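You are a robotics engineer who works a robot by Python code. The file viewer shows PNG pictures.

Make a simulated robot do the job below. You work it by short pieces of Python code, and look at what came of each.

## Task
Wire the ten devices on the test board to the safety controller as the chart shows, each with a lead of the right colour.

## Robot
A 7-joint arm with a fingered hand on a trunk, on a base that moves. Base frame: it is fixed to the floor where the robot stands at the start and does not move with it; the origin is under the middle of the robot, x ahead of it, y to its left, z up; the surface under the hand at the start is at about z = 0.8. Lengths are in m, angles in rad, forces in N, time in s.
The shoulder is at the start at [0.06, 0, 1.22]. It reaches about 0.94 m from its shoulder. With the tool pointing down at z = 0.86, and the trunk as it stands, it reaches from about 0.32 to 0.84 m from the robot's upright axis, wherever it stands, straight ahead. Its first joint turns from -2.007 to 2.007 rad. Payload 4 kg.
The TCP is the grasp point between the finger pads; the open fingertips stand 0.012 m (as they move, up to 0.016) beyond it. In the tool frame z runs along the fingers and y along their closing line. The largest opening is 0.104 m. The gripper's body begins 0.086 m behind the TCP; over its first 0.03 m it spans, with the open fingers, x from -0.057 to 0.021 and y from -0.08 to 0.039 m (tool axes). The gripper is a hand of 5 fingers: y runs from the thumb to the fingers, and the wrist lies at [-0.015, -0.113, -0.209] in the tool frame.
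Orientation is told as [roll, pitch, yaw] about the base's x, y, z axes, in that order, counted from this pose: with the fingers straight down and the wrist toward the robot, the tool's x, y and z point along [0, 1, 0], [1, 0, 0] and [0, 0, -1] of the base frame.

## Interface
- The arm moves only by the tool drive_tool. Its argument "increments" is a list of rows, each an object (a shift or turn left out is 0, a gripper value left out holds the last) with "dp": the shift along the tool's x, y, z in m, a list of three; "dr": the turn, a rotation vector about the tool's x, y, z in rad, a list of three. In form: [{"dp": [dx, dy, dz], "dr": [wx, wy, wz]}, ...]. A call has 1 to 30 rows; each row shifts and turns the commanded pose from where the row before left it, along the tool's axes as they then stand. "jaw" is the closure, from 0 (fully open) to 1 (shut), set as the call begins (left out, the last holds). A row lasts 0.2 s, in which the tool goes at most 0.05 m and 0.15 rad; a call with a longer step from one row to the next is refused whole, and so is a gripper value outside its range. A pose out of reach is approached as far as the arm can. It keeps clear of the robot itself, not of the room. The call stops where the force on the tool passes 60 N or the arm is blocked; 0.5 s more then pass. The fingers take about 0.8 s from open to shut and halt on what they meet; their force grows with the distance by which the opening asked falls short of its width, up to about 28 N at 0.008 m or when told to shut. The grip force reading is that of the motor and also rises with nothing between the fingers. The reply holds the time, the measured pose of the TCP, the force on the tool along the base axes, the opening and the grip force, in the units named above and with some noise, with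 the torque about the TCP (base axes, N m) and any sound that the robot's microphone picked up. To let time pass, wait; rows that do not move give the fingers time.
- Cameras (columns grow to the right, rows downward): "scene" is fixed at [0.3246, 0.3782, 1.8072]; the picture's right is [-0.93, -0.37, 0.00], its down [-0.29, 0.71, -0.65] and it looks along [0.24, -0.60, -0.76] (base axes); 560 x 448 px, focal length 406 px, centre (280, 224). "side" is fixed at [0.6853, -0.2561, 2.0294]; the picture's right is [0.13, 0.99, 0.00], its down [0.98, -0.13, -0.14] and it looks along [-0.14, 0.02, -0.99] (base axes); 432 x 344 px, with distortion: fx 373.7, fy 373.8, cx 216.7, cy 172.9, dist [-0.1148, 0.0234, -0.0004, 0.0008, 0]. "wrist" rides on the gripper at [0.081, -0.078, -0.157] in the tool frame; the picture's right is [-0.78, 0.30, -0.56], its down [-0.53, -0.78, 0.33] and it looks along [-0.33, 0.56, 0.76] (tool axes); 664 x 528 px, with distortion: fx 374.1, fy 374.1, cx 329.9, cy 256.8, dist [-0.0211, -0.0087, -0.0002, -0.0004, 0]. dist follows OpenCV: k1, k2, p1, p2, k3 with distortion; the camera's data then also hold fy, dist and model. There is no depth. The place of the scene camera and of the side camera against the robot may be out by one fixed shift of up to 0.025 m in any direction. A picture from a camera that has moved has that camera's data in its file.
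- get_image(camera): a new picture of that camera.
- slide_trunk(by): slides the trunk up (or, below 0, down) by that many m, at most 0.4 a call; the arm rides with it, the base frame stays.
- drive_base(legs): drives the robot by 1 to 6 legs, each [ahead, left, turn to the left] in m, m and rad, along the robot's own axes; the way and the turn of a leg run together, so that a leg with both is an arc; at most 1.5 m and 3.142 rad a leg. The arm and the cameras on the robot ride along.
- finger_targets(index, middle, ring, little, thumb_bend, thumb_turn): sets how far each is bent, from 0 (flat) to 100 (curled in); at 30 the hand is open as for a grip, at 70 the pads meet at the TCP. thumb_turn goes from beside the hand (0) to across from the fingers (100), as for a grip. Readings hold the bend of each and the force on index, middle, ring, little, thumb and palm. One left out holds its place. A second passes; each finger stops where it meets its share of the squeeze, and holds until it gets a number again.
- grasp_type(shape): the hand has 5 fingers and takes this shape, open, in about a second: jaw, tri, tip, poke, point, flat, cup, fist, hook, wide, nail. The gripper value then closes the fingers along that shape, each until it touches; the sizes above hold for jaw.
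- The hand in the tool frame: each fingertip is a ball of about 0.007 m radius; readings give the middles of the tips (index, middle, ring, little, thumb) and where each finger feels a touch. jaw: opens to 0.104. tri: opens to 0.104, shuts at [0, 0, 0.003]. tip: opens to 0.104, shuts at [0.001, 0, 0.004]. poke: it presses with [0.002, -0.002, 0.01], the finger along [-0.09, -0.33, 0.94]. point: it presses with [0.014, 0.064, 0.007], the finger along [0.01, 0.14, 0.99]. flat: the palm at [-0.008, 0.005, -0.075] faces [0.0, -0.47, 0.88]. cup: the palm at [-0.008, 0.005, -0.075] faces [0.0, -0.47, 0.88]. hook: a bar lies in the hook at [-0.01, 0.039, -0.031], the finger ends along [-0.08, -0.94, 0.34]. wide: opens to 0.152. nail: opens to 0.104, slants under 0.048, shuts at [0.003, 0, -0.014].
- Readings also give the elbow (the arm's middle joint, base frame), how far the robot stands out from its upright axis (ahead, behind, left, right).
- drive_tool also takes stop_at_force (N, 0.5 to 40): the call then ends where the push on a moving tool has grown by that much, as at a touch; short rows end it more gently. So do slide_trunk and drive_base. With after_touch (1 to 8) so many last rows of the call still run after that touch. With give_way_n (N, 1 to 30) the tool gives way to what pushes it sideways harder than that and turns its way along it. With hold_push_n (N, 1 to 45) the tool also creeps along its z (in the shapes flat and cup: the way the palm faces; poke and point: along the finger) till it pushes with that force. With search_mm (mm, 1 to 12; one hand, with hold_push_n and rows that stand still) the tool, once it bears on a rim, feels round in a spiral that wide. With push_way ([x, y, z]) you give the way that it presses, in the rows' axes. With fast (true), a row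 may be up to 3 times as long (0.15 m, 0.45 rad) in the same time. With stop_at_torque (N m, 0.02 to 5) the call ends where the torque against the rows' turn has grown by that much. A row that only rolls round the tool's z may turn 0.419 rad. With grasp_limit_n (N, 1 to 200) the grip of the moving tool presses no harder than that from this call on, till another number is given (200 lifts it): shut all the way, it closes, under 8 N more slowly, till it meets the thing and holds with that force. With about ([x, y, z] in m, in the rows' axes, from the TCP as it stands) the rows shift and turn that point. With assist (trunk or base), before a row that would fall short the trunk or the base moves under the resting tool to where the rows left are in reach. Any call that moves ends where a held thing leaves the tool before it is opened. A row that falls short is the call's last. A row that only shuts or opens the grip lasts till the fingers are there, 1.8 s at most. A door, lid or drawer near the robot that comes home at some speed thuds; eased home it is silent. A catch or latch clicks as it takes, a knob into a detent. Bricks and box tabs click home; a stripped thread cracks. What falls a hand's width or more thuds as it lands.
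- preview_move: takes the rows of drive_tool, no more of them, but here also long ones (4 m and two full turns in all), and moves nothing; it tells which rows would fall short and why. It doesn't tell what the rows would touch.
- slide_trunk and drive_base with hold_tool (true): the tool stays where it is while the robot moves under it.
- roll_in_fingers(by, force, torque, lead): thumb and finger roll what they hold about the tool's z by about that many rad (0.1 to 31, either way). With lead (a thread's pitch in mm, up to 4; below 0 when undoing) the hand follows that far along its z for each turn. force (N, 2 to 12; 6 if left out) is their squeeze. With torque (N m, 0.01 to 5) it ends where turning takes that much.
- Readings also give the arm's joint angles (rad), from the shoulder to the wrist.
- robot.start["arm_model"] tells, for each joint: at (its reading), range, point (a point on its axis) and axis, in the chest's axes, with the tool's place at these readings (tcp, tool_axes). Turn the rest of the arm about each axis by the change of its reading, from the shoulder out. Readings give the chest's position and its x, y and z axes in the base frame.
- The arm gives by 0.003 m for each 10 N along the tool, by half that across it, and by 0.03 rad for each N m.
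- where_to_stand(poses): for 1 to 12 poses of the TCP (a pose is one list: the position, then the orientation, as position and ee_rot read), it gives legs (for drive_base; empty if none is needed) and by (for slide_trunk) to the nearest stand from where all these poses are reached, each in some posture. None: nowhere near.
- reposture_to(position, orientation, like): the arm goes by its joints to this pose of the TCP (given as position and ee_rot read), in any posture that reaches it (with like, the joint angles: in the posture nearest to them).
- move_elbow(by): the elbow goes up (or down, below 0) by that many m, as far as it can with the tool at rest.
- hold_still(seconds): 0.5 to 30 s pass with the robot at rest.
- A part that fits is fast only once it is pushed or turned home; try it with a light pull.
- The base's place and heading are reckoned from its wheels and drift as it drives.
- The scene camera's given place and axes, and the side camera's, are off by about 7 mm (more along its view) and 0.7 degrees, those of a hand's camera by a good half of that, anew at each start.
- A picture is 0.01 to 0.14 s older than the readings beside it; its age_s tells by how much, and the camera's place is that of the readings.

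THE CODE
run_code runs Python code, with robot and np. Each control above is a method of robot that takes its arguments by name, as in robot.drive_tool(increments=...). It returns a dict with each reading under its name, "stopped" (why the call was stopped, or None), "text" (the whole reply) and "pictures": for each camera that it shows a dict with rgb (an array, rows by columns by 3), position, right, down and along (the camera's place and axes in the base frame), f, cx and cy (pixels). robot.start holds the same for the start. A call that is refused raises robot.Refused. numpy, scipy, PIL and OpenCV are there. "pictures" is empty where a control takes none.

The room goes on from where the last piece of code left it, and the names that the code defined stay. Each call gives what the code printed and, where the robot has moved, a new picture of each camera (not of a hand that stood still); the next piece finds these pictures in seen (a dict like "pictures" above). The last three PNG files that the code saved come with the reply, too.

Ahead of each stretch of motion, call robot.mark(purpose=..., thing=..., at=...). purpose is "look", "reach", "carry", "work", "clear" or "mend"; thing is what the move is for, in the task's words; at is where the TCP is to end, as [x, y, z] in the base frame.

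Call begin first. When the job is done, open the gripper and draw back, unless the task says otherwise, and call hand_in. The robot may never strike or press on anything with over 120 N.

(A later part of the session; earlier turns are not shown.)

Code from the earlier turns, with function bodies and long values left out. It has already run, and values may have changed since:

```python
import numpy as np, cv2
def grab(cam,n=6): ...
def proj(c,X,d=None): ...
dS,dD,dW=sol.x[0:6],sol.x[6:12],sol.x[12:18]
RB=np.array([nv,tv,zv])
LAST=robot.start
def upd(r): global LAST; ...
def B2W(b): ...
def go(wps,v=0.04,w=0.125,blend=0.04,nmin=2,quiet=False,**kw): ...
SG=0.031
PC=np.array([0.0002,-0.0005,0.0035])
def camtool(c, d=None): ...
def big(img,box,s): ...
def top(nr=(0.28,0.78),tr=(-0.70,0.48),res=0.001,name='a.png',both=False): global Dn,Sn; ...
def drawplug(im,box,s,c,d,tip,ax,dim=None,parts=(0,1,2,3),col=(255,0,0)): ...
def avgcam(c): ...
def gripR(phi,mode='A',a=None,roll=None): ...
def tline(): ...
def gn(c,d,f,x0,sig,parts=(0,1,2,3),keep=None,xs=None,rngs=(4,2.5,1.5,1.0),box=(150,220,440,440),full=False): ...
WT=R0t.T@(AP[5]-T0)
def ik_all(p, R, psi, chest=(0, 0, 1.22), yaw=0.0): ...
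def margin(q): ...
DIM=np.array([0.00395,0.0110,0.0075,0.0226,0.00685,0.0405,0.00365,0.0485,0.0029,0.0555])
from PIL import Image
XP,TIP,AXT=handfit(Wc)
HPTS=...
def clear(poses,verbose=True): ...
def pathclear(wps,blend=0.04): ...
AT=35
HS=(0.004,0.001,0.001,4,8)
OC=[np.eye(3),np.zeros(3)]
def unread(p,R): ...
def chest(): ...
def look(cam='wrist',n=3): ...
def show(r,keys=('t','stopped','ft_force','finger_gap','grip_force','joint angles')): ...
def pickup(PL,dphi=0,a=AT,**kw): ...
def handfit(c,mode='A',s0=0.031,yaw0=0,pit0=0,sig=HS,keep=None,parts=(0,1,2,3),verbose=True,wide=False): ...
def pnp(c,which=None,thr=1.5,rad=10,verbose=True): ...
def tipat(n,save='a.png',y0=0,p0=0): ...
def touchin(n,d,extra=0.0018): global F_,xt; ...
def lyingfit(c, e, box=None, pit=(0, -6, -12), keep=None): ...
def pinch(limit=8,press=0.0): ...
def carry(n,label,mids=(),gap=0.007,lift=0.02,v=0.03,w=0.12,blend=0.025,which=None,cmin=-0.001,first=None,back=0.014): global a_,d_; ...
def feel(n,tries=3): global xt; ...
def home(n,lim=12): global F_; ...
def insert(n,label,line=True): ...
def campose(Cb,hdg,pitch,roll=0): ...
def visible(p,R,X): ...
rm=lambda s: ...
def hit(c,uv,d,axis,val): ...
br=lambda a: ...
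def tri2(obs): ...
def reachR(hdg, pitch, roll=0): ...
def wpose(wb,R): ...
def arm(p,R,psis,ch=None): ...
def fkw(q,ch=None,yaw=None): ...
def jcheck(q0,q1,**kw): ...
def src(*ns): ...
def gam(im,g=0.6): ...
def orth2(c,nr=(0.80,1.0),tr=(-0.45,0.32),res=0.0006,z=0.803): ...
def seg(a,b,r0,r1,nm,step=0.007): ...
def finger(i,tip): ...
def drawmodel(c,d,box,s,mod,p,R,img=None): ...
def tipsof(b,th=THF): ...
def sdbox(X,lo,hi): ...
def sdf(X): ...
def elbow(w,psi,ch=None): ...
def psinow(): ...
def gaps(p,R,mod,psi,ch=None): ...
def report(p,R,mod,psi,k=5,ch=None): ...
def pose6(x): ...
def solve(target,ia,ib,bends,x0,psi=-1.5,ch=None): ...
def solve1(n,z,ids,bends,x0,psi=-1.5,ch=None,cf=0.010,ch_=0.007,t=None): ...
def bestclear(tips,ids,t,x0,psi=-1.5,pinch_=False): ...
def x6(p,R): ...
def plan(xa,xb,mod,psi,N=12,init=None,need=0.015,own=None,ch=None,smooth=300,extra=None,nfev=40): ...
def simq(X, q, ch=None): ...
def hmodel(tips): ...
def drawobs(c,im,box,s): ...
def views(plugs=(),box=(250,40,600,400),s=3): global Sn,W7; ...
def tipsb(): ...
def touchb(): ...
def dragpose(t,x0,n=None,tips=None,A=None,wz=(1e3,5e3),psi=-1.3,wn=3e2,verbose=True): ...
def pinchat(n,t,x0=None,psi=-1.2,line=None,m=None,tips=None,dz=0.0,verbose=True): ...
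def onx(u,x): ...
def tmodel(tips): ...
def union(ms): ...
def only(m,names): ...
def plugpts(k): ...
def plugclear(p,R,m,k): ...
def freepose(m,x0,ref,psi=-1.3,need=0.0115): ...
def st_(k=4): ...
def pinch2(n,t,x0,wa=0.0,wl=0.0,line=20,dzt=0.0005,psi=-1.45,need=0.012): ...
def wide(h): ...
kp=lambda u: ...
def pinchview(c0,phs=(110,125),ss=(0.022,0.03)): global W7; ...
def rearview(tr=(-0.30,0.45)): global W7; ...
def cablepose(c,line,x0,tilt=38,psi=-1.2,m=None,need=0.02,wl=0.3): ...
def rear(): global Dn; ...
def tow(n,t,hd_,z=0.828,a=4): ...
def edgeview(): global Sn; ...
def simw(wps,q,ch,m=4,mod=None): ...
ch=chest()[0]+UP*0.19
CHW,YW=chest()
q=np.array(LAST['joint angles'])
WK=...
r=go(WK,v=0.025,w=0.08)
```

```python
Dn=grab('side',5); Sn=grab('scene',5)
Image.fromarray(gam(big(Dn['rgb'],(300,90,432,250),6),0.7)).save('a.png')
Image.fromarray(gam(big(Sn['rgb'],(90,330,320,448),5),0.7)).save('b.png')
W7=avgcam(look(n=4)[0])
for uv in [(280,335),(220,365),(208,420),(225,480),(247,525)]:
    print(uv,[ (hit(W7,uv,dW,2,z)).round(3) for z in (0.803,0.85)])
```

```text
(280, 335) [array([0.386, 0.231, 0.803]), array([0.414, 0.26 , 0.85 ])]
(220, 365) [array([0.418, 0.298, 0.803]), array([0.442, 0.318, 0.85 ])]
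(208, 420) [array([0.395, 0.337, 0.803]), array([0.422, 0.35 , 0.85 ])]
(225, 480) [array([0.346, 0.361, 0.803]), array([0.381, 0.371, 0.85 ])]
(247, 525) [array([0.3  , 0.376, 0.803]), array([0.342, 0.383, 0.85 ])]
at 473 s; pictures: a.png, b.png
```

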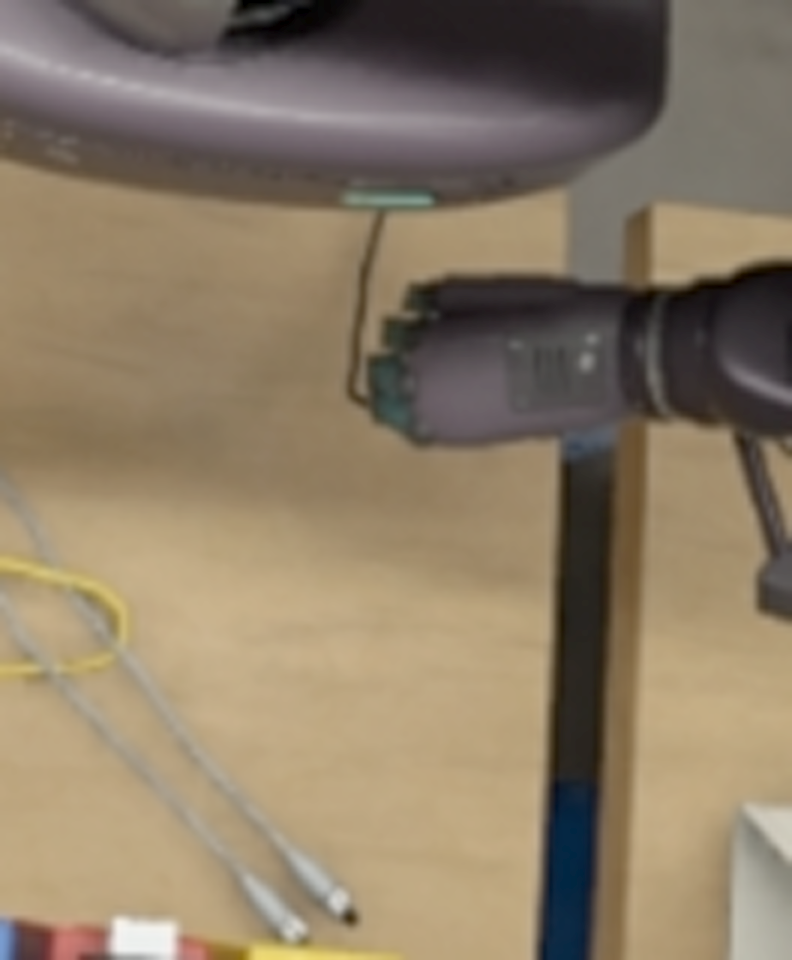

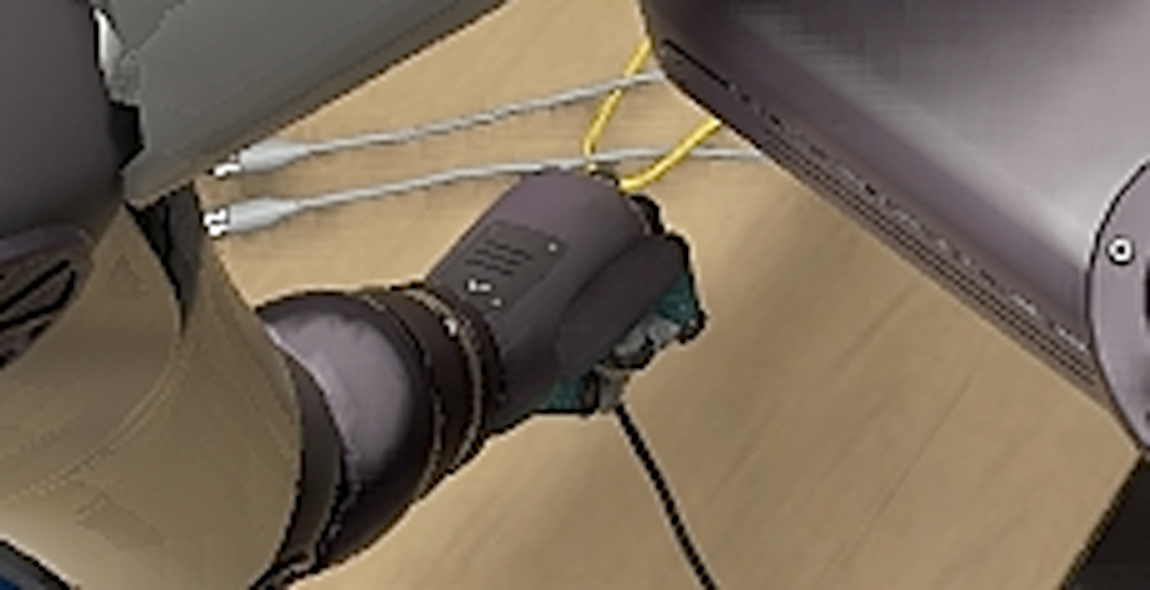

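```python
top(nr=(0.28,0.78),tr=(-0.72,0.48),res=0.001,name='a.png')
q=np.array(LAST['joint angles'])
WK=[(B2W((0.58,0.36,1.20)),gripR(10,'A',-16,4)),(B2W((0.60,0.32,1.41)),gripR(7,'A',-14,10)),(B2W((0.59,0.12,1.36)),gripR(-5,'A',-14,6)),(B2W((0.58,-0.15,1.10)),gripR(-25,'A',-14,0)),(B2W((0.58,-0.34,0.90)),gripR(-25,'A',-14,0))]
simw(WK,q,CHW); pathclear(WK)
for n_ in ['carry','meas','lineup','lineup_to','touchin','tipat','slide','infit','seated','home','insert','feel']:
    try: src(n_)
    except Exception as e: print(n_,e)
```

```text
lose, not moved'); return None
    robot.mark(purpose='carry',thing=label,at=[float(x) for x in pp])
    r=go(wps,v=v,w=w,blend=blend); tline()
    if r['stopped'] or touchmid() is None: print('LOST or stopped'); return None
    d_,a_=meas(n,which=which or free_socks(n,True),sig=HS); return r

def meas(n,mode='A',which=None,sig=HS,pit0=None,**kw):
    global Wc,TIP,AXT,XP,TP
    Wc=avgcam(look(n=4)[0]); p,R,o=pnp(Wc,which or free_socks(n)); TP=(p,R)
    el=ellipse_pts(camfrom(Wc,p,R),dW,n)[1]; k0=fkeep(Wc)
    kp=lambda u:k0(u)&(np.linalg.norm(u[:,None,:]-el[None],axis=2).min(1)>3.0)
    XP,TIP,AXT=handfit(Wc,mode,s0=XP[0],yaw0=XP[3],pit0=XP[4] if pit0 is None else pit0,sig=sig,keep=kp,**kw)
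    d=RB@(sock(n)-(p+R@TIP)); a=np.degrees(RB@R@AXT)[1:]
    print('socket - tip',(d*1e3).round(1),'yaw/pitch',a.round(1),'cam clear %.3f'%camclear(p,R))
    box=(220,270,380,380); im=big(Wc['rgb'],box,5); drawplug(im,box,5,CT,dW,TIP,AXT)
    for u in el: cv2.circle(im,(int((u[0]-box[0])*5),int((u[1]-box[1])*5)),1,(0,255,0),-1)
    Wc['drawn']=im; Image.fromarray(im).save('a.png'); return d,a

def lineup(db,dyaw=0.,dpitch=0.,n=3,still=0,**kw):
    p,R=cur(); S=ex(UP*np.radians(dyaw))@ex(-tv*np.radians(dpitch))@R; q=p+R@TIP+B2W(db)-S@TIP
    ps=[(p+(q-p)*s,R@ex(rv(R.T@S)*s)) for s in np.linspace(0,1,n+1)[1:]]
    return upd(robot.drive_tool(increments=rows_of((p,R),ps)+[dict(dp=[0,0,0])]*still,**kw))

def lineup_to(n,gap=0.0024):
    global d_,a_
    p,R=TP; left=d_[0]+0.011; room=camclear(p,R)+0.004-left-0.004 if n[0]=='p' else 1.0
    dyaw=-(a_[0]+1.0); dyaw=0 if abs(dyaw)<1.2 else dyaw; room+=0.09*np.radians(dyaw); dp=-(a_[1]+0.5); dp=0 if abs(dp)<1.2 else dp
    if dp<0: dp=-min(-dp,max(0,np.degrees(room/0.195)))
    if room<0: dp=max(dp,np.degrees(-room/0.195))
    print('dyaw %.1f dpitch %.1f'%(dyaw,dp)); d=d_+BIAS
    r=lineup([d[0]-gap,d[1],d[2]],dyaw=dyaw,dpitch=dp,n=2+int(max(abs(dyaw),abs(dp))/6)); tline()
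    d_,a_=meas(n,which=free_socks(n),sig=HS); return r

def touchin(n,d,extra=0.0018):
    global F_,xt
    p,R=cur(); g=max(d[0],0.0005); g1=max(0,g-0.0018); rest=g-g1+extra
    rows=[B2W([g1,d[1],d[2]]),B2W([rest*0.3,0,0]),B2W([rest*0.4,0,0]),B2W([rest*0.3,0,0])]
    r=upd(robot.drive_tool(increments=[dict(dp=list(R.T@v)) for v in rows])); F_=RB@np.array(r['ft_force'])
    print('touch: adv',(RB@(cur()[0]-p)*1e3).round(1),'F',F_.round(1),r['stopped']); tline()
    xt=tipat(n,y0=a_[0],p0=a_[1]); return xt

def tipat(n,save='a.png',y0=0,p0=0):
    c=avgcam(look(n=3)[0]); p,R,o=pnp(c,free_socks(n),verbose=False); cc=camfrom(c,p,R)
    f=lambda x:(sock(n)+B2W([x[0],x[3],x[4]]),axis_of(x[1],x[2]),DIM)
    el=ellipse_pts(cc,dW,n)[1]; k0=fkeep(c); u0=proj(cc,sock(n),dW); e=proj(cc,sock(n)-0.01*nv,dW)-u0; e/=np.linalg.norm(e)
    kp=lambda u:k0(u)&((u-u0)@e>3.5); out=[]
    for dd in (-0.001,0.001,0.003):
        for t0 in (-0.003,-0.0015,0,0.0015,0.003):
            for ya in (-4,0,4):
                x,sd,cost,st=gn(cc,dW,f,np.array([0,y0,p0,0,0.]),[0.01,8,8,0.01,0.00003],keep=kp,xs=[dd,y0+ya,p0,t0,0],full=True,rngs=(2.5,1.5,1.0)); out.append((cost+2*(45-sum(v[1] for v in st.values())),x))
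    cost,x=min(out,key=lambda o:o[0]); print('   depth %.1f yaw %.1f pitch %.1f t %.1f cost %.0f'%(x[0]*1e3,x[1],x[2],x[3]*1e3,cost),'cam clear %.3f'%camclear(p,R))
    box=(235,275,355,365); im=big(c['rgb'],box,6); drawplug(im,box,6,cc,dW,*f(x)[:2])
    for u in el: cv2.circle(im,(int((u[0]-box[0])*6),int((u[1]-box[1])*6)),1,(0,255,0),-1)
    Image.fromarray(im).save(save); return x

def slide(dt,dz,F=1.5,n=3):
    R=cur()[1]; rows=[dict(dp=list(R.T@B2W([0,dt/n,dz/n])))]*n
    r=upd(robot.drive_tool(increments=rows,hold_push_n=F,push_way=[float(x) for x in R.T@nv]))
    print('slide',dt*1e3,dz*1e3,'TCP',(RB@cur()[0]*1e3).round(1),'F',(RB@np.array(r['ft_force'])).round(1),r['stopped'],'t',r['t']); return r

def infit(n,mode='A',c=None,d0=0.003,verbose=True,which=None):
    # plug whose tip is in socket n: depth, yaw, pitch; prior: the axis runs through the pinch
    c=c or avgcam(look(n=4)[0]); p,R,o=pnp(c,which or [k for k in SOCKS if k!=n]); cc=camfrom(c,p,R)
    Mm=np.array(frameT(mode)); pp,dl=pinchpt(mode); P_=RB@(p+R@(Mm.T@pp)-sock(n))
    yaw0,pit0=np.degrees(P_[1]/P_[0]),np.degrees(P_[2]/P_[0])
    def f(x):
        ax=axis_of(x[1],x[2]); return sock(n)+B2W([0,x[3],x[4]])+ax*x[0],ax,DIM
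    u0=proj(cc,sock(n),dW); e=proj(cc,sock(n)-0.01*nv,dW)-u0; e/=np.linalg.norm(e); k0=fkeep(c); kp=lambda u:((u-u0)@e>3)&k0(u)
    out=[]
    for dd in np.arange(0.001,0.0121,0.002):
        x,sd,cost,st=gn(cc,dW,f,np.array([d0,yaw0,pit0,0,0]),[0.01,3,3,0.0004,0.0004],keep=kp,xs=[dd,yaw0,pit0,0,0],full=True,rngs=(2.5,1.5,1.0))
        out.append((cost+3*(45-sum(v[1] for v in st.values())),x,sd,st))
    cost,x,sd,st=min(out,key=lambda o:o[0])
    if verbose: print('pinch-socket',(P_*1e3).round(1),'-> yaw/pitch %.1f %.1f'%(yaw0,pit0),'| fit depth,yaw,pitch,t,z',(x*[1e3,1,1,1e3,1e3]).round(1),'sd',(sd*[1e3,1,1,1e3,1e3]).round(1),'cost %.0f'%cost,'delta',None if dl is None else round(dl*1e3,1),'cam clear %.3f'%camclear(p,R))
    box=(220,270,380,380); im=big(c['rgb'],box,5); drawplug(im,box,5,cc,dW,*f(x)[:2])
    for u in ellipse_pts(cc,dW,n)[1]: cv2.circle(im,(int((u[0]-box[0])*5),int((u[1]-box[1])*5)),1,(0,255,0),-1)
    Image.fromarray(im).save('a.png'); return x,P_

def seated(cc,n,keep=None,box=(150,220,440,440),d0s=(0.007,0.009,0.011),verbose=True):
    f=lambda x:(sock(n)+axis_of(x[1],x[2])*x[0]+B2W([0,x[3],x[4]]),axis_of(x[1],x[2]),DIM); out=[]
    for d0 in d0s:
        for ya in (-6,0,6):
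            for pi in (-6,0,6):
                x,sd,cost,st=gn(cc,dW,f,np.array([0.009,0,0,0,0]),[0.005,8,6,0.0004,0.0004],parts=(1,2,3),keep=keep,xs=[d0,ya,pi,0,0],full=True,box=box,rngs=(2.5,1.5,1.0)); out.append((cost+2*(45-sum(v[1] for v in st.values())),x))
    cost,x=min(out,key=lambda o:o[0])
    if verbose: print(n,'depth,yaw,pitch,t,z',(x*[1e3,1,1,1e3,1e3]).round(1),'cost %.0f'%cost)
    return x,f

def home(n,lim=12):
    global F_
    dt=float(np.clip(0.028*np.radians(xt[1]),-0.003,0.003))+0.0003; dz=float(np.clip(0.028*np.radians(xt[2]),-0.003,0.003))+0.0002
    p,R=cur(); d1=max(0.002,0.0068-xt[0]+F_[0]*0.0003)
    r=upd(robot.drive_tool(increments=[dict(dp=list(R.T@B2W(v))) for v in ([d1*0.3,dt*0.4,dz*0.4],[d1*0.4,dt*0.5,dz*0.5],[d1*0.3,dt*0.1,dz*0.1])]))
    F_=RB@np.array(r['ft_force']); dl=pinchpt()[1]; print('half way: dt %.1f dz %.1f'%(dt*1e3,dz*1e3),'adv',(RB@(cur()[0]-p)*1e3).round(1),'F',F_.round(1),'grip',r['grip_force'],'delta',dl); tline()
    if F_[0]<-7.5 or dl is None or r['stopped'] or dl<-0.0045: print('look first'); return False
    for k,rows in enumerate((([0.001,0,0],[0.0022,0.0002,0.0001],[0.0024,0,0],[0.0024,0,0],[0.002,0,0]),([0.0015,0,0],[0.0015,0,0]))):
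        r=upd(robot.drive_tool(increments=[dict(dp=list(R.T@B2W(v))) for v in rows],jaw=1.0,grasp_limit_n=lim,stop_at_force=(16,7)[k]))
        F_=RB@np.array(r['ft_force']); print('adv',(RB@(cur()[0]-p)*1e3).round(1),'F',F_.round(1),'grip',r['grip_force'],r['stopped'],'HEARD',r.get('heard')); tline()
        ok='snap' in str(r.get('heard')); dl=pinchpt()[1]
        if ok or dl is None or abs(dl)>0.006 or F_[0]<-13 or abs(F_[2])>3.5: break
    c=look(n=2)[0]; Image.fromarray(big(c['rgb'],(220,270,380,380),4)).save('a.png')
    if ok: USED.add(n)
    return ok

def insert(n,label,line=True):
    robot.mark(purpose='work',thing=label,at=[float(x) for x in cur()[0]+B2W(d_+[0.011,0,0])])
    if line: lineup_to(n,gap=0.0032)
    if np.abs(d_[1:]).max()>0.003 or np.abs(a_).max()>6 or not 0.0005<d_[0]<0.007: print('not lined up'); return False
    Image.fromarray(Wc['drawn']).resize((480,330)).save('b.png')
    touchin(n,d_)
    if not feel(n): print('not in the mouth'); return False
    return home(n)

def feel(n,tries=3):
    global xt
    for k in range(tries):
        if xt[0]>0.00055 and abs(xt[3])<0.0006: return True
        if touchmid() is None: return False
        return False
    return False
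at 477 s; pictures: a.png
```

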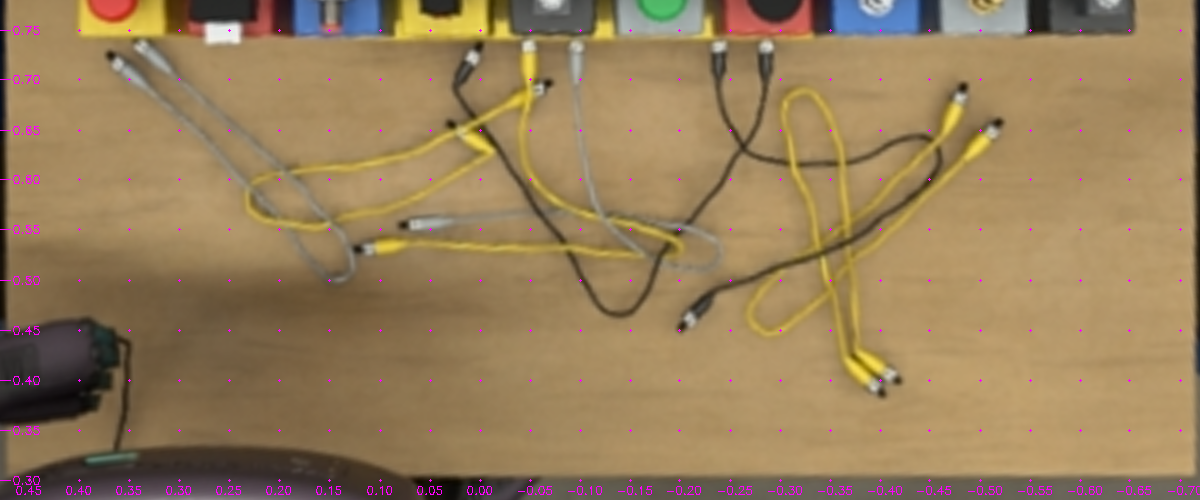

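```python
q=np.array(LAST['joint angles'])
WK=[(B2W((0.58,0.34,1.14)),gripR(10,'A',-14,2)),(B2W((0.61,0.29,1.39)),gripR(7,'A',-10,8)),(B2W((0.59,0.12,1.33)),gripR(-5,'A',-10,4)),(B2W((0.58,-0.10,1.08)),gripR(-15,'A',-10,0)),(B2W((0.56,-0.17,0.87)),gripR(-10,'A',-10,0))]
simw(WK,q,CHW); c_=pathclear(WK)
if c_>0.015: r=go(WK[:2],v=0.022,w=0.08); tline()
```

```text
0 [0.58 0.34 1.14] [-1.26  0.79 -0.34  1.89 -0.05  1.08  2.29] margin 0.58 elbow [0.45 0.35 1.65] wrist [0.6  0.45 1.35]
1 [0.61 0.29 1.39] [-1.27  0.13 -0.5   1.87 -0.25  1.59  2.2 ] margin 0.42 elbow [0.39 0.16 1.75] wrist [0.62 0.38 1.61]
2 [0.59 0.12 1.33] [-1.1  -0.05 -0.68  2.25 -0.46  1.39  2.21] margin 0.27 elbow [0.37 0.1  1.76] wrist [0.62 0.22 1.55]
3 [ 0.58 -0.1   1.08] [-0.25  1.04 -0.67  2.25 -0.36  0.2   1.94] margin 0.25 elbow [0.67 0.19 1.58] wrist [0.63 0.   1.29]
4 [ 0.56 -0.17  0.87] [-0.09  1.77 -0.61  1.8  -0.25 -0.1   2.05] margin 0.48 elbow [0.72 0.14 1.34] wrist [ 0.6  -0.06  1.08]
clearance [(('cam', 'devices'), 28), (('cam', 'board'), 70), (('mount', 'devices'), 79)]
rows 23 err mm [ 1.  -2.4 -1.8] deg 0.2
TCP(board) [0.611  0.2876 1.3882] {'t': 485.3, 'stopped': None, 'ft_force': [-0.5, 0.7, -1.3], 'finger_gap': 0.006, 'grip_force': 8.3, 'joint angles': [-1.244, 0.124, -0.466, 1.873, -0.253, 1.59, 2.197]}
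   idx [ 3.5 -8.  -1.5] thb [ 1.5 10.8 -2.3] touch [ 3.4 -6.2 -2.2] [ 2.6  8.9 -2.2]
at 485 s; pictures: scene, wrist, side
```

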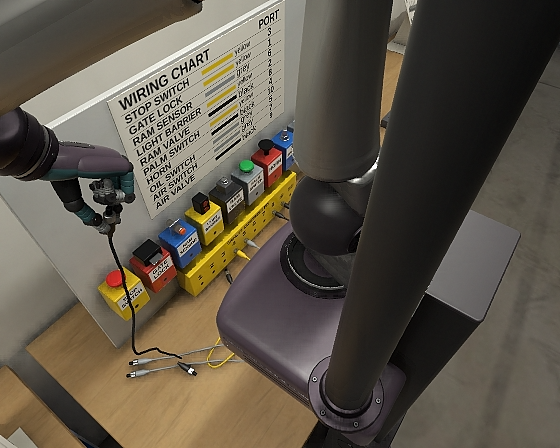

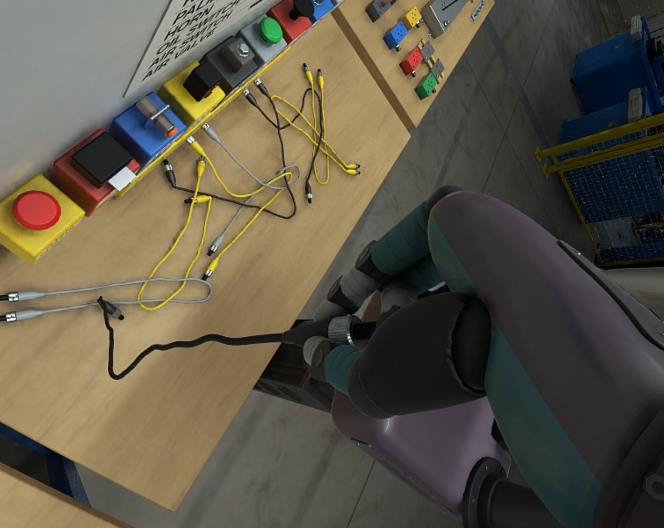

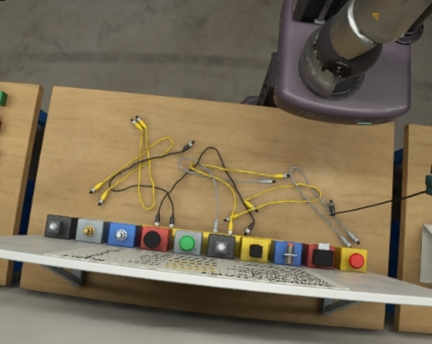

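```python
def tgt(n,t,z,h,a): R=gripR(h,'A',a); return B2W((n,t,z))-R@PC,R
def post(P,psis=(-0.4,0,0.5,1.0),chz=None,ch=None):
    c0,y0=chest(); c0=c0.copy() if ch is None else ch.copy()
    if chz: c0[2]=chz
    for psi in psis:
        s=ik_all(*P,psi,c0,y0)
        if not s: print('   out of reach'); return
        print('   %.1f'%psi,'E',(RB@s[0][1]).round(2),[(q.round(2).tolist(),float(round(margin(q),2))) for q,E in s])
for nm,P in [('set -10',tgt(0.58,-0.165,0.83,0,-10)),('set 42',tgt(0.60,-0.165,0.808,0,42)),('p10',tgt(0.715,-0.3255,0.846,0,42)),('d10',tgt(0.715,-0.5055,0.988,0,42)),('p7',tgt(0.715,-0.1875,0.846,0,42))]:
    print(nm,(RB@(P[0]+P[1]@WT)).round(2)); post(P,psis=(0,0.6),chz=1.40); post(P,psis=(0,0.6),chz=1.25)
print(HPTS)
```

```text
set -10 [ 0.6  -0.05  1.04]
   0.0 E [ 0.66 -0.1   1.39] [([0.63, 1.61, 0.0, 1.73, -2.18, 0.75, 3.12], -0.12), ([0.63, 1.61, 0.0, 1.73, 0.96, -0.75, -0.02], 0.92)]
   0.6 E [ 0.54 -0.2   1.36] [([1.08, 1.69, 0.36, 1.73, -2.35, 1.1, 2.76], 0.24), ([1.08, 1.69, 0.36, 1.73, 0.79, -1.1, -0.38], 0.87)]
   0.0 E [ 0.63 -0.08  1.39] [([0.63, 1.16, 0.0, 2.1, -2.1, 0.7, 3.01], -0.01), ([0.63, 1.16, 0.0, 2.1, 1.04, -0.7, -0.13], 0.55)]
   0.6 E [ 0.51 -0.2   1.35] [([1.17, 1.29, 0.49, 2.1, -2.19, 1.15, 2.66], 0.34), ([1.17, 1.29, 0.49, 2.1, 0.95, -1.15, -0.48], 0.55)]
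set 42 [ 0.45 -0.05  0.96]
   0.0 E [ 0.5  -0.19  1.27] [([1.17, 1.94, -0.0, 1.64, 2.87, 1.34, -2.29], -0.01), ([1.17, 1.94, -0.0, 1.64, -0.27, -1.34, 0.85], 0.67)]
   0.6 E [ 0.36 -0.21  1.26] [([1.64, 1.99, 0.23, 1.64, 2.59, 1.17, -2.71], 0.27), ([1.64, 1.99, 0.23, 1.64, -0.55, -1.17, 0.43], 0.32)]
   0.0 E [ 0.51 -0.21  1.26] [([1.17, 1.53, 0.0, 2.12, 2.88, 1.41, -2.31], -0.02), ([1.17, 1.53, 0.0, 2.12, -0.26, -1.41, 0.83], 0.54)]
   0.6 E [ 0.34 -0.24  1.24] [([1.68, 1.61, 0.3, 2.12, 2.7, 1.23, -2.81], 0.16), ([1.68, 1.61, 0.3, 2.12, -0.44, -1.23, 0.33], 0.27)]
p10 [ 0.56 -0.21  1.  ]
   0.0 E [ 0.55 -0.19  1.34] [([1.05, 1.73, -0.0, 1.33, 2.91, 0.84, -2.13], -0.05), ([1.05, 1.73, -0.0, 1.33, -0.23, -0.84, 1.02], 0.9)]
   0.6 E [ 0.43 -0.23  1.32] [([1.42, 1.81, 0.41, 1.33, 2.79, 0.74, -2.62], 0.07), ([1.42, 1.81, 0.41, 1.33, -0.35, -0.74, 0.52], 0.53)]
   0.0 E [ 0.54 -0.18  1.34] [([1.05, 1.3, -0.0, 1.73, 2.91, 0.82, -2.12], -0.05), ([1.05, 1.3, -0.0, 1.73, -0.23, -0.82, 1.02], 0.9)]
   0.6 E [ 0.4  -0.23  1.3 ] [([1.51, 1.41, 0.49, 1.73, 2.98, 0.73, -2.76], -0.12), ([1.51, 1.41, 0.49, 1.73, -0.16, -0.73, 0.38], 0.45)]
d10 [ 0.56 -0.39  1.14]
   0.0 E [ 0.5  -0.22  1.43] [([1.22, 1.48, -0.0, 1.09, 2.36, 0.43, -1.65], 0.51), ([1.22, 1.48, -0.0, 1.09, -0.79, -0.43, 1.49], 0.73)]
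   0.6 E [ 0.4  -0.24  1.4 ] [([1.52, 1.56, 0.53, 1.09, 2.55, 0.22, -2.4], 0.31), ([1.52, 1.56, 0.53, 1.09, -0.59, -0.22, 0.74], 0.44)]
   0.0 E [ 0.48 -0.18  1.41] [([1.22, 1.11, -0.0, 1.33, 2.12, 0.36, -1.39], 0.73), ([1.22, 1.11, -0.0, 1.33, -1.02, -0.36, 1.75], 0.73)]
   0.6 E [ 0.37 -0.22  1.37] [([1.6, 1.23, 0.63, 1.33, -3.13, 0.11, -2.93], -0.26), ([1.6, 1.23, 0.63, 1.33, 0.01, -0.11, 0.22], 0.35)]
p7 [ 0.56 -0.08  1.  ]
   0.0 E [ 0.62 -0.13  1.34] [([0.79, 1.75, -0.0, 1.62, -3.1, 1.16, -2.14], -0.24), ([0.79, 1.75, -0.0, 1.62, 0.04, -1.16, 1.0], 0.85)]
   0.6 E [ 0.49 -0.21  1.31] [([1.23, 1.83, 0.32, 1.62, 2.96, 1.13, -2.61], -0.1), ([1.23, 1.83, 0.32, 1.62, -0.18, -1.13, 0.53], 0.73)]
   0.0 E [ 0.61 -0.13  1.34] [([0.79, 1.32, -0.0, 2.04, -3.1, 1.14, -2.14], -0.24), ([0.79, 1.32, -0.0, 2.04, 0.04, -1.14, 1.0], 0.61)]
   0.6 E [ 0.47 -0.22  1.3 ] [([1.3, 1.43, 0.42, 2.04, 3.1, 1.14, -2.7], -0.24), ([1.3, 1.43, 0.42, 2.04, -0.04, -1.14, 0.44], 0.61)]
[(array([ 0.086, -0.09 , -0.176]), 0.016, 'cam'), (array([ 0.04, -0.09, -0.18]), 0.01, 'mount'), (array([-0.01500456, -0.11349544, -0.2091493 ]), 0.047, 'wrist'), (array([ 0.008,  0.025, -0.085]), 0.016, 'knuckle'), (array([ 0.005,  0.036, -0.04 ]), 0.011, 'index'), (array([-0.046,  0.03 , -0.055]), 0.012, 'little'), (array([ 0.   , -0.035, -0.06 ]), 0.022, 'thumb'), (array([-0.015, -0.04 , -0.13 ]), 0.04, 'palm')]
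at 485 s; pictures: none, as the robot has not moved
```

```python
def jtrack(q0,q1,n=8):
    for s in np.linspace(0,1,n+1):
        p,R,pts=fkw(q0+(q1-q0)*s); b=RB@p; x=RB@R[:,0]; y=RB@R[:,1]
        print(b.round(2),'hdg %.0f tilt %.0f roll %.0f'%(np.degrees(np.arctan2(y[0],-y[1])),np.degrees(np.arcsin(x[2])),np.degrees(np.arcsin(y[2]))),'E',(RB@pts[3]).round(2),'dK2 %.2f'%np.linalg.norm(b-[0.58,0.29,0.81]),'clr %.3f'%clear([(p,R)],False))
q=np.array(LAST['joint angles'])
for P,psi in [(tgt(0.56,-0.15,0.90,-10,10),0.1),(tgt(0.58,-0.08,1.08,-20,0),0.0)]:
    q1=ik_all(*P,psi,*chest())[1][0]; print(q1.round(2)); jtrack(q,q1)
    q1=ik_all(*P,psi,*chest())[0][0]; print(q1.round(2))
```

```text
[ 0.84  1.5   0.06  2.05  0.52 -1.03  0.54]
[0.61 0.29 1.39] hdg 7 tilt -10 roll -8 E [0.39 0.15 1.75] dK2 0.58 clr 0.131
[0.67 0.29 1.31] hdg 9 tilt -10 roll -17 E [0.43 0.2  1.74] dK2 0.51 clr 0.038
[0.72 0.26 1.23] hdg 10 tilt -7 roll -24 E [0.49 0.22 1.72] dK2 0.45 clr -0.004
[0.77 0.21 1.16] hdg 11 tilt -1 roll -29 E [0.56 0.2  1.69] dK2 0.40 clr -0.010
[0.79 0.14 1.09] hdg 12 tilt 5 roll -30 E [0.62 0.16 1.65] dK2 0.38 clr -0.016
[0.78 0.05 1.03] hdg 10 tilt 11 roll -27 E [0.67 0.09 1.6 ] dK2 0.38 clr -0.022
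[ 0.74 -0.04  0.97] hdg 5 tilt 15 roll -20 E [0.68 0.01 1.55] dK2 0.40 clr -0.007
[ 0.66 -0.11  0.93] hdg -2 tilt 15 roll -11 E [ 0.66 -0.07  1.49] dK2 0.43 clr 0.042
[ 0.56 -0.15  0.9 ] hdg -10 tilt 10 roll -1 E [ 0.61 -0.15  1.43] dK2 0.45 clr 0.098
[ 0.84  1.5   0.06  2.05 -2.62  1.03 -2.6 ]
[ 0.35  0.82 -0.    2.36  1.52 -0.63  0.06]
[0.61 0.29 1.39] hdg 7 tilt -10 roll -8 E [0.39 0.15 1.75] dK2 0.58 clr 0.131
[0.62 0.32 1.33] hdg 9 tilt -14 roll -24 E [0.41 0.17 1.75] dK2 0.52 clr 0.066
[0.65 0.33 1.28] hdg 10 tilt -10 roll -38 E [0.44 0.19 1.74] dK2 0.48 clr 0.014
[0.7  0.32 1.24] hdg 13 tilt -1 roll -47 E [0.48 0.19 1.73] dK2 0.45 clr -0.015
[0.74 0.28 1.2 ] hdg 16 tilt 8 roll -47 E [0.52 0.18 1.72] dK2 0.43 clr -0.016
[0.77 0.2  1.16] hdg 13 tilt 15 roll -41 E [0.55 0.16 1.7 ] dK2 0.41 clr -0.016
[0.76 0.09 1.13] hdg 3 tilt 18 roll -29 E [0.59 0.12 1.68] dK2 0.41 clr 0.002
[ 0.7  -0.01  1.09] hdg -9 tilt 13 roll -15 E [0.61 0.08 1.67] dK2 0.43 clr 0.040
[ 0.58 -0.08  1.08] hdg -20 tilt 0 roll -1 E [0.62 0.02 1.64] dK2 0.46 clr 0.093
[ 0.35  0.82 -0.    2.36 -1.62  0.63 -3.08]
at 485 s; pictures: none, as the robot has not moved
```

```python
q=np.array(LAST['joint angles'])
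WK=[(B2W((0.585,0.10,1.33)),gripR(-8,'A',-8,4)),(B2W((0.565,-0.13,1.16)),gripR(-20,'A',-6,0))]
simw(WK,q,CHW); c_=pathclear(WK)
robot.mark(purpose='carry',thing='black lead for the HORN',at=[float(x) for x in B2W((0.60,-0.165,0.808))])
if c_>0.015: r=go(WK,v=0.022,w=0.08); tline(); print('psi',psinow(),RB@(OC[0]@np.array(LAST['elbow'])+OC[1]))
```

```text
0 [0.585 0.1   1.33 ] [-1.04 -0.1  -0.68  2.29 -0.5   1.39  2.25] margin 0.21 elbow [0.36 0.08 1.75] wrist [0.61 0.2  1.55]
1 [ 0.565 -0.13   1.16 ] [-0.21  0.74 -0.81  2.33 -0.49  0.31  1.9 ] margin 0.22 elbow [0.6  0.16 1.67] wrist [ 0.61 -0.03  1.37]
clearance [(('cam', 'board'), 83), (('mount', 'board'), 134), (('wrist', 'board'), 142)]
rows 24 err mm [-0.4 -0.1 -1.7] deg 0.3
TCP(board) [ 0.5646 -0.1301  1.1583] {'t': 490.8, 'stopped': None, 'ft_force': [0.8, -0.3, -1.0], 'finger_gap': 0.006, 'grip_force': 7.8, 'joint angles': [-0.218, 0.733, -0.82, 2.34, -0.471, 0.305, 1.878]}
   idx [ 3.5 -8.  -1.5] thb [ 2.4 10.6 -2.7] touch [ 3.3 -5.6 -2.7] [ 2.7  9.3 -1.4]
psi -0.52 [0.60307541 0.16228784 1.6661    ]
at 491 s; pictures: scene, wrist, side
```

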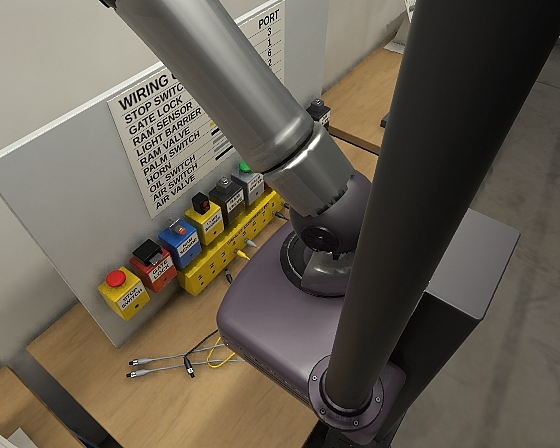

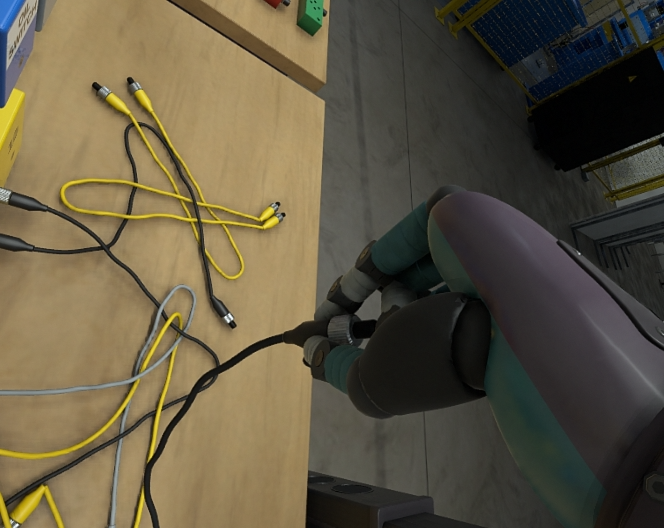

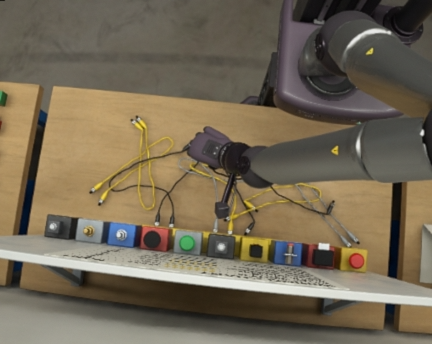

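```python
q=np.array(LAST['joint angles'])
for P,psi in [(tgt(0.55,-0.16,0.90,-10,5),0.1),(tgt(0.55,-0.16,0.90,-10,5),-0.15),(tgt(0.53,-0.18,0.92,-20,10),0.0)]:
    q1=ik_all(*P,psi,*chest())[1][0]; print(q1.round(2)); jtrack(q,q1,6)
WK=[tgt(0.55,-0.16,0.90,-10,5),tgt(0.60,-0.165,0.81,0,42),tgt(0.715,-0.3255,0.846,0,42)]
simw(WK,q,CHW,m=10)
```

```text
[ 0.86  1.48  0.06  2.03  0.6  -0.96  0.41]
[ 0.57 -0.13  1.16] hdg -20 tilt -6 roll -0 E [0.61 0.16 1.67] dK2 0.55 clr 0.090
[ 0.59 -0.13  1.11] hdg -14 tilt -5 roll -8 E [0.64 0.12 1.63] dK2 0.51 clr 0.085
[ 0.6  -0.13  1.05] hdg -8 tilt -1 roll -12 E [0.66 0.07 1.6 ] dK2 0.48 clr 0.089
[ 0.6  -0.13  1.01] hdg -4 tilt 3 roll -14 E [0.67 0.01 1.56] dK2 0.47 clr 0.101
[ 0.6  -0.14  0.96] hdg -3 tilt 7 roll -11 E [ 0.67 -0.05  1.52] dK2 0.46 clr 0.086
[ 0.58 -0.15  0.93] hdg -5 tilt 8 roll -6 E [ 0.64 -0.1   1.48] dK2 0.46 clr 0.082
[ 0.55 -0.16  0.9 ] hdg -10 tilt 5 roll -1 E [ 0.6  -0.15  1.44] dK2 0.46 clr 0.092
[ 0.65  1.48 -0.09  2.03  0.59 -0.84  0.63]
[ 0.57 -0.13  1.16] hdg -20 tilt -6 roll -0 E [0.61 0.16 1.67] dK2 0.55 clr 0.090
[ 0.59 -0.13  1.11] hdg -15 tilt -5 roll -6 E [0.64 0.13 1.63] dK2 0.51 clr 0.083
[ 0.6  -0.13  1.06] hdg -10 tilt -2 roll -10 E [0.67 0.09 1.6 ] dK2 0.49 clr 0.084
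[ 0.61 -0.14  1.02] hdg -7 tilt 2 roll -11 E [0.68 0.04 1.56] dK2 0.47 clr 0.093
[ 0.6  -0.15  0.97] hdg -6 tilt 5 roll -10 E [ 0.69 -0.01  1.52] dK2 0.47 clr 0.084
[ 0.58 -0.16  0.94] hdg -7 tilt 7 roll -6 E [ 0.68 -0.05  1.48] dK2 0.46 clr 0.077
[ 0.55 -0.16  0.9 ] hdg -10 tilt 5 roll -1 E [ 0.66 -0.1   1.44] dK2 0.46 clr 0.092
[ 0.87  1.43  0.    2.08  0.58 -0.94  0.62]
[ 0.57 -0.13  1.16] hdg -20 tilt -6 roll -0 E [0.61 0.16 1.67] dK2 0.55 clr 0.090
[ 0.58 -0.13  1.11] hdg -16 tilt -4 roll -7 E [0.64 0.12 1.64] dK2 0.51 clr 0.089
[ 0.59 -0.13  1.06] hdg -13 tilt -0 roll -12 E [0.66 0.07 1.6 ] dK2 0.49 clr 0.097
[ 0.59 -0.14  1.02] hdg -11 tilt 5 roll -13 E [0.67 0.01 1.57] dK2 0.48 clr 0.112
[ 0.59 -0.16  0.98] hdg -11 tilt 9 roll -11 E [ 0.66 -0.05  1.53] dK2 0.48 clr 0.108
[ 0.57 -0.17  0.95] hdg -14 tilt 11 roll -7 E [ 0.64 -0.1   1.49] dK2 0.48 clr 0.107
[ 0.53 -0.18  0.92] hdg -20 tilt 10 roll -1 E [ 0.6  -0.15  1.46] dK2 0.49 clr 0.117
0 [ 0.549 -0.16   0.903] [-0.2   1.82 -0.63  2.03 -0.04 -0.51  2.11] margin 0.31 elbow [0.71 0.18 1.32] wrist [ 0.54 -0.05  1.11]
1 [ 0.598 -0.166  0.812] [-0.22  2.33 -0.53  1.62  0.62 -1.09  2.11] margin 0.38 elbow [0.62 0.17 1.17] wrist [ 0.45 -0.05  0.96]
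2 [ 0.713 -0.326  0.848] [ 0.17  2.25 -1.04  1.3   0.26 -0.82  2.33] margin 0.38 elbow [0.64 0.07 1.19] wrist [ 0.56 -0.21  1.  ]
at 491 s; pictures: none, as the robot has not moved
```

```python
P=tgt(0.55,-0.16,0.90,-10,5); q1=ik_all(*P,0.1,*chest())[1][0]; pos,ori=unread(*P)
r=upd(robot.reposture_to(position=pos,orientation=ori,like=[float(x) for x in q1])); show(r); tline(); print('psi',psinow())
W7=avgcam(look(n=4)[0]); Image.fromarray(gam(big(W7['rgb'],(200,240,420,420),4),0.8)).save('a.png')
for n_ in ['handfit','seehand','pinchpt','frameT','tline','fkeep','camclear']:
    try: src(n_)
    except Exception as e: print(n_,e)
print(DIM,PC,HS,AT,SG,XP)
```

```text
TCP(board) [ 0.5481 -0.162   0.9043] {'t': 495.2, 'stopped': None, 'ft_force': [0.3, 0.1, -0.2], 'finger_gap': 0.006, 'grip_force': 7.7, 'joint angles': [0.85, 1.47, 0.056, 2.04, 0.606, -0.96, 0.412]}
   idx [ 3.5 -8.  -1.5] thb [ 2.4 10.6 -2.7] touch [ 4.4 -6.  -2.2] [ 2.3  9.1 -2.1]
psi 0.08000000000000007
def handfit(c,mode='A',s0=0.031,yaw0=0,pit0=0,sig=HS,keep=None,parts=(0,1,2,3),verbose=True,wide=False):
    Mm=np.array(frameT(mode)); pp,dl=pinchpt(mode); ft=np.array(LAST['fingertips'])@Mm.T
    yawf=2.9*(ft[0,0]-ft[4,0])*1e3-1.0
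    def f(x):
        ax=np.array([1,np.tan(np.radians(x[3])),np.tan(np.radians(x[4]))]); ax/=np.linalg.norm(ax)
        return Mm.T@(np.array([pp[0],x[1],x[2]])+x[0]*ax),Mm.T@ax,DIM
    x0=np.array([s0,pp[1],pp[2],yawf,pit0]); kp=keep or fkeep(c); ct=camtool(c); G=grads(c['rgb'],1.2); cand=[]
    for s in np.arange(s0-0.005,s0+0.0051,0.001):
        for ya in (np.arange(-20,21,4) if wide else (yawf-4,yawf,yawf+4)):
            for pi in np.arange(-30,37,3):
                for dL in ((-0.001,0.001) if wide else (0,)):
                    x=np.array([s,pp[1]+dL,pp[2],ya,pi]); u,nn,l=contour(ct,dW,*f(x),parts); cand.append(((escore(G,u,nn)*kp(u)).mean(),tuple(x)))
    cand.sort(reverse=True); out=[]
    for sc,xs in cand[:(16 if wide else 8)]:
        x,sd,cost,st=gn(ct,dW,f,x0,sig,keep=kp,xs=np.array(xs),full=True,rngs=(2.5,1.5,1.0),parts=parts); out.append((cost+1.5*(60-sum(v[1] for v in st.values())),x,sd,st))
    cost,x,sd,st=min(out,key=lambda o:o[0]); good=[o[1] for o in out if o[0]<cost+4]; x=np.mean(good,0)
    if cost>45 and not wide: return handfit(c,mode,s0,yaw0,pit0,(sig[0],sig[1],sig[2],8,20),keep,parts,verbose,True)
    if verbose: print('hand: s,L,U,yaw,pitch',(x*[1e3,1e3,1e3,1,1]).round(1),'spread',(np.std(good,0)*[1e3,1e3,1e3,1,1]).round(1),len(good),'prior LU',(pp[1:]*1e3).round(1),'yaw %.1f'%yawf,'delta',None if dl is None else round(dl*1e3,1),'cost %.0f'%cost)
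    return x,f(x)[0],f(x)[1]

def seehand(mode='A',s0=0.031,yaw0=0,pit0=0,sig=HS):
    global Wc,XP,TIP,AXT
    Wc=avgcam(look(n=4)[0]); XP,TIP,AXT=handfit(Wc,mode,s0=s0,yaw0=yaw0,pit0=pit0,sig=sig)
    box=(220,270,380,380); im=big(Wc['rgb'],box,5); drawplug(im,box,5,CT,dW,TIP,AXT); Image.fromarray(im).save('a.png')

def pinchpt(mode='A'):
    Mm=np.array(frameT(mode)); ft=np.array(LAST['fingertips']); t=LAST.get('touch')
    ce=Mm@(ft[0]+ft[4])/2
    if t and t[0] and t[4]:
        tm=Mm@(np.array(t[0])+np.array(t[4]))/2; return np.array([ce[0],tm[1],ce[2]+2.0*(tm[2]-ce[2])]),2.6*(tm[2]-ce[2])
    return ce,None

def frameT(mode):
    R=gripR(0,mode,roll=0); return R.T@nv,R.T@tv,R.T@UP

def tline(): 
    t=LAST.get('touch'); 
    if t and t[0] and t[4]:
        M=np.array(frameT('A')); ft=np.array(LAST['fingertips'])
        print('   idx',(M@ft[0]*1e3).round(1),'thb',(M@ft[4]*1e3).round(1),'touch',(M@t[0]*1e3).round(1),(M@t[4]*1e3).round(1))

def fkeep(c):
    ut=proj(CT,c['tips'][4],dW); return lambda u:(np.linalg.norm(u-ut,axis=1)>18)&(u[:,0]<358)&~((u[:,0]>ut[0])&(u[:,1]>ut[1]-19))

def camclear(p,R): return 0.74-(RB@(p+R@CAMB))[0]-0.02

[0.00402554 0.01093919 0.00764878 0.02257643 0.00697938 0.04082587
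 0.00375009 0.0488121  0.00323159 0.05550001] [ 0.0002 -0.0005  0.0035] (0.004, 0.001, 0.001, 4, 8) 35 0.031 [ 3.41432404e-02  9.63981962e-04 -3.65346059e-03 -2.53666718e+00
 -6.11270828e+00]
at 496 s; pictures: scene, wrist, side, a.png
```

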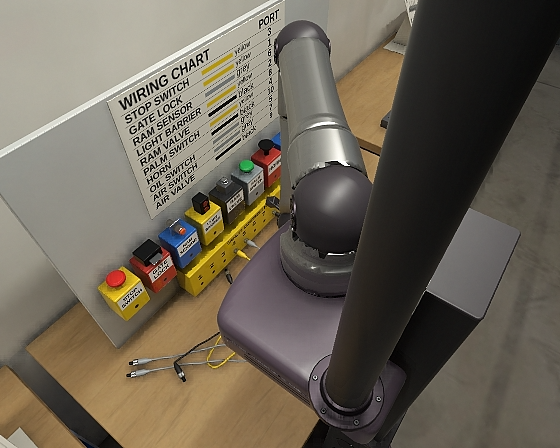

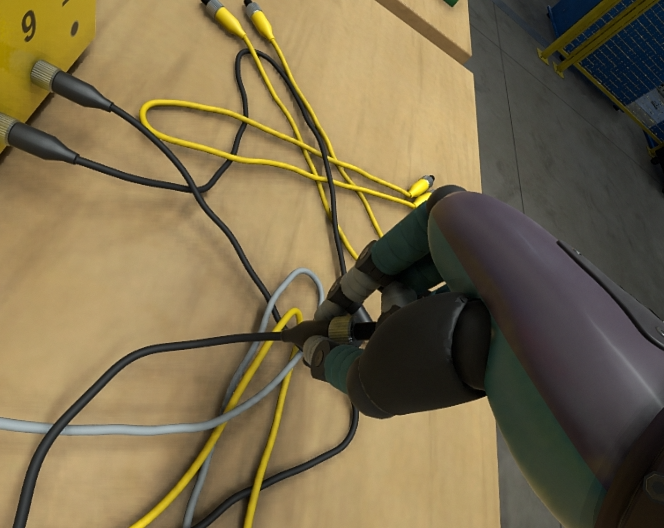

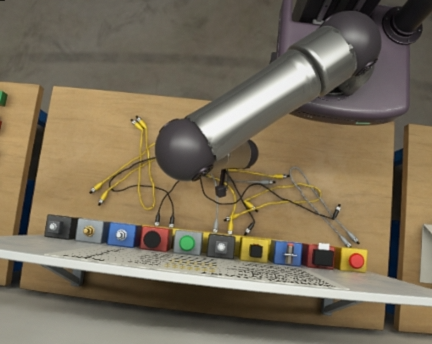

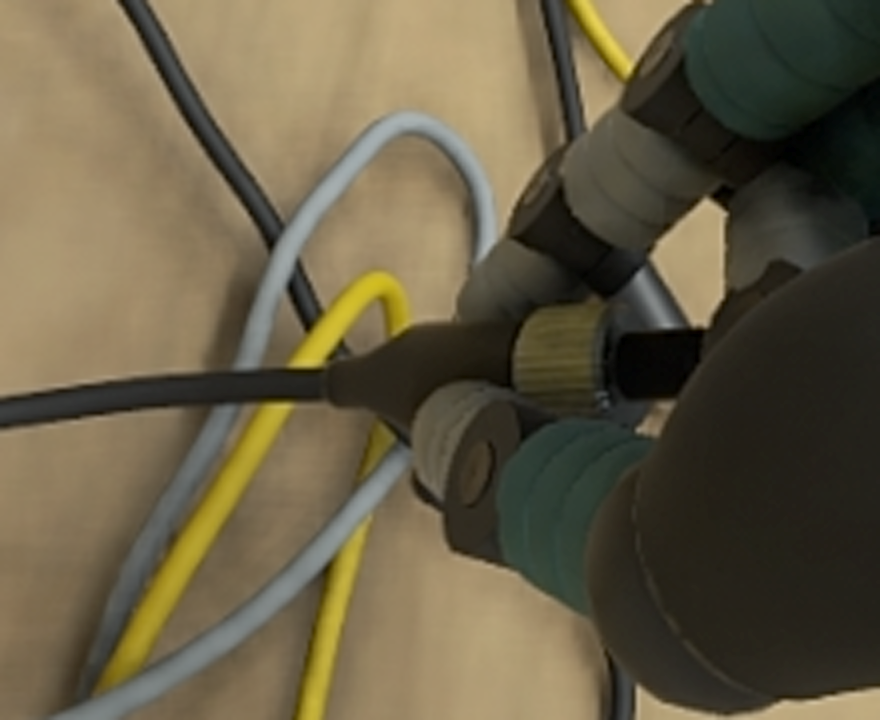

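```python
def anyfit(c,th0,s0=0.033,box=(220,270,400,400)):
    ft=np.array(LAST['fingertips']); pc=(ft[0]+ft[4])/2; ct=camtool(c); ut=proj(ct,ft[4],dW)
    kp_=lambda u:(np.linalg.norm(u-ut,axis=1)>18)&(u[:,0]<372)&~((u[:,0]>ut[0])&(u[:,1]>ut[1]-12))
    def f(x):
        th,ya=np.radians(x[0]),np.radians(x[1]); ax=np.array([np.cos(th)*np.cos(ya),np.sin(ya),np.sin(th)*np.cos(ya)]); up=np.array([np.sin(th),0,-np.cos(th)])
        return pc+ax*x[2]+np.array([0,x[3],0])+up*x[4],ax,DIM
    out=[]
    for th in th0:
        for s in (s0-0.003,s0,s0+0.003):
            x,sd,cost,st=gn(ct,dW,f,np.array([th,0,s0,0,0]),[40,6,0.005,0.001,0.001],keep=kp_,xs=[th,0,s,0,0],full=True,rngs=(3.5,2,1.0)); out.append((cost+1.5*(60-sum(v[1] for v in st.values())),x))
    out.sort(key=lambda o:o[0])
    for cst,x in out[:3]: print('theta,yaw,s,y,up',(x*[1,1,1e3,1e3,1e3]).round(1),'cost %.0f'%cst)
    x=out[0][1]; im=gam(big(c['rgb'],box,5),0.8); drawplug(im,box,5,ct,dW,*f(x)[:2]); Image.fromarray(im).save('a.png'); return x
xk=anyfit(W7,range(-160,-90,8))
q=np.array(LAST['joint angles'])
for h in (-70,-45):
    print(h); simw([tgt(0.43,-0.22,0.90,h,-35),tgt(0.41,-0.27,0.81,h,-35),tgt(0.41,-0.27,0.81,h,5),tgt(0.41,-0.27,0.81,h,42),tgt(0.715,-0.3255,0.846,0,42)],q,CHW,m=10)
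```

```text
theta,yaw,s,y,up [-1.146e+02  5.400e+00  3.110e+01 -7.000e-01  1.000e-01] cost 44
theta,yaw,s,y,up [-1.145e+02  5.400e+00  3.110e+01 -7.000e-01  1.000e-01] cost 45
theta,yaw,s,y,up [-111.2    3.2   30.2   -0.6    0.3] cost 48
-70
0 [ 0.43  -0.222  0.903] [ 1.24  1.54  0.17  1.34  2.26 -1.14 -0.99] margin 0.60 elbow [ 0.49 -0.22  1.42] wrist [ 0.57 -0.29  1.08]
1 [ 0.41  -0.272  0.813] [ 1.28  1.84  0.15  0.88  2.25 -1.21 -1.16] margin 0.61 elbow [ 0.47 -0.21  1.31] wrist [ 0.55 -0.34  0.99]
2 [ 0.409 -0.27   0.813] [ 0.86  1.72 -0.31  1.5   1.85 -0.32  0.14] margin 0.63 elbow [ 0.6  -0.15  1.35] wrist [ 0.5  -0.2   1.02]
3 [ 0.409 -0.268  0.812] [-0.27  2.41 -0.66  1.56  2.61  0.08  1.02] margin 0.25 elbow [0.6  0.17 1.15] wrist [ 0.46 -0.09  0.96]
4 [ 0.713 -0.326  0.848] [-1.22  3.3  -1.02  1.3   3.44  0.47  0.79] margin -0.59 elbow [0.36 0.06 1.06] wrist [ 0.56 -0.21  1.  ]
-45
0 [ 0.431 -0.222  0.903] [ 1.05  1.5   0.06  1.52  2.03 -0.95 -0.98] margin 0.63 elbow [ 0.55 -0.19  1.43] wrist [ 0.59 -0.22  1.08]
1 [ 0.411 -0.272  0.813] [ 1.13  1.78  0.04  1.12  2.03 -0.97 -1.14] margin 0.82 elbow [ 0.52 -0.2   1.33] wrist [ 0.57 -0.27  0.99]
2 [ 0.409 -0.27   0.813] [ 1.02  1.71 -0.21  1.62  0.85 -0.55  0.61] margin 0.83 elbow [ 0.56 -0.18  1.36] wrist [ 0.46 -0.17  1.02]
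3 [ 0.408 -0.269  0.812] [ 1.3   1.95 -0.13  1.6   0.23 -1.28  1.25] margin 0.65 elbow [ 0.46 -0.2   1.28] wrist [ 0.38 -0.08  0.96]
4 [ 0.713 -0.326  0.848] [ 0.95  1.76 -0.11  1.3  -0.18 -0.86  1.14] margin 0.70 elbow [ 0.57 -0.17  1.34] wrist [ 0.56 -0.21  1.  ]
at 496 s; pictures: a.png
```

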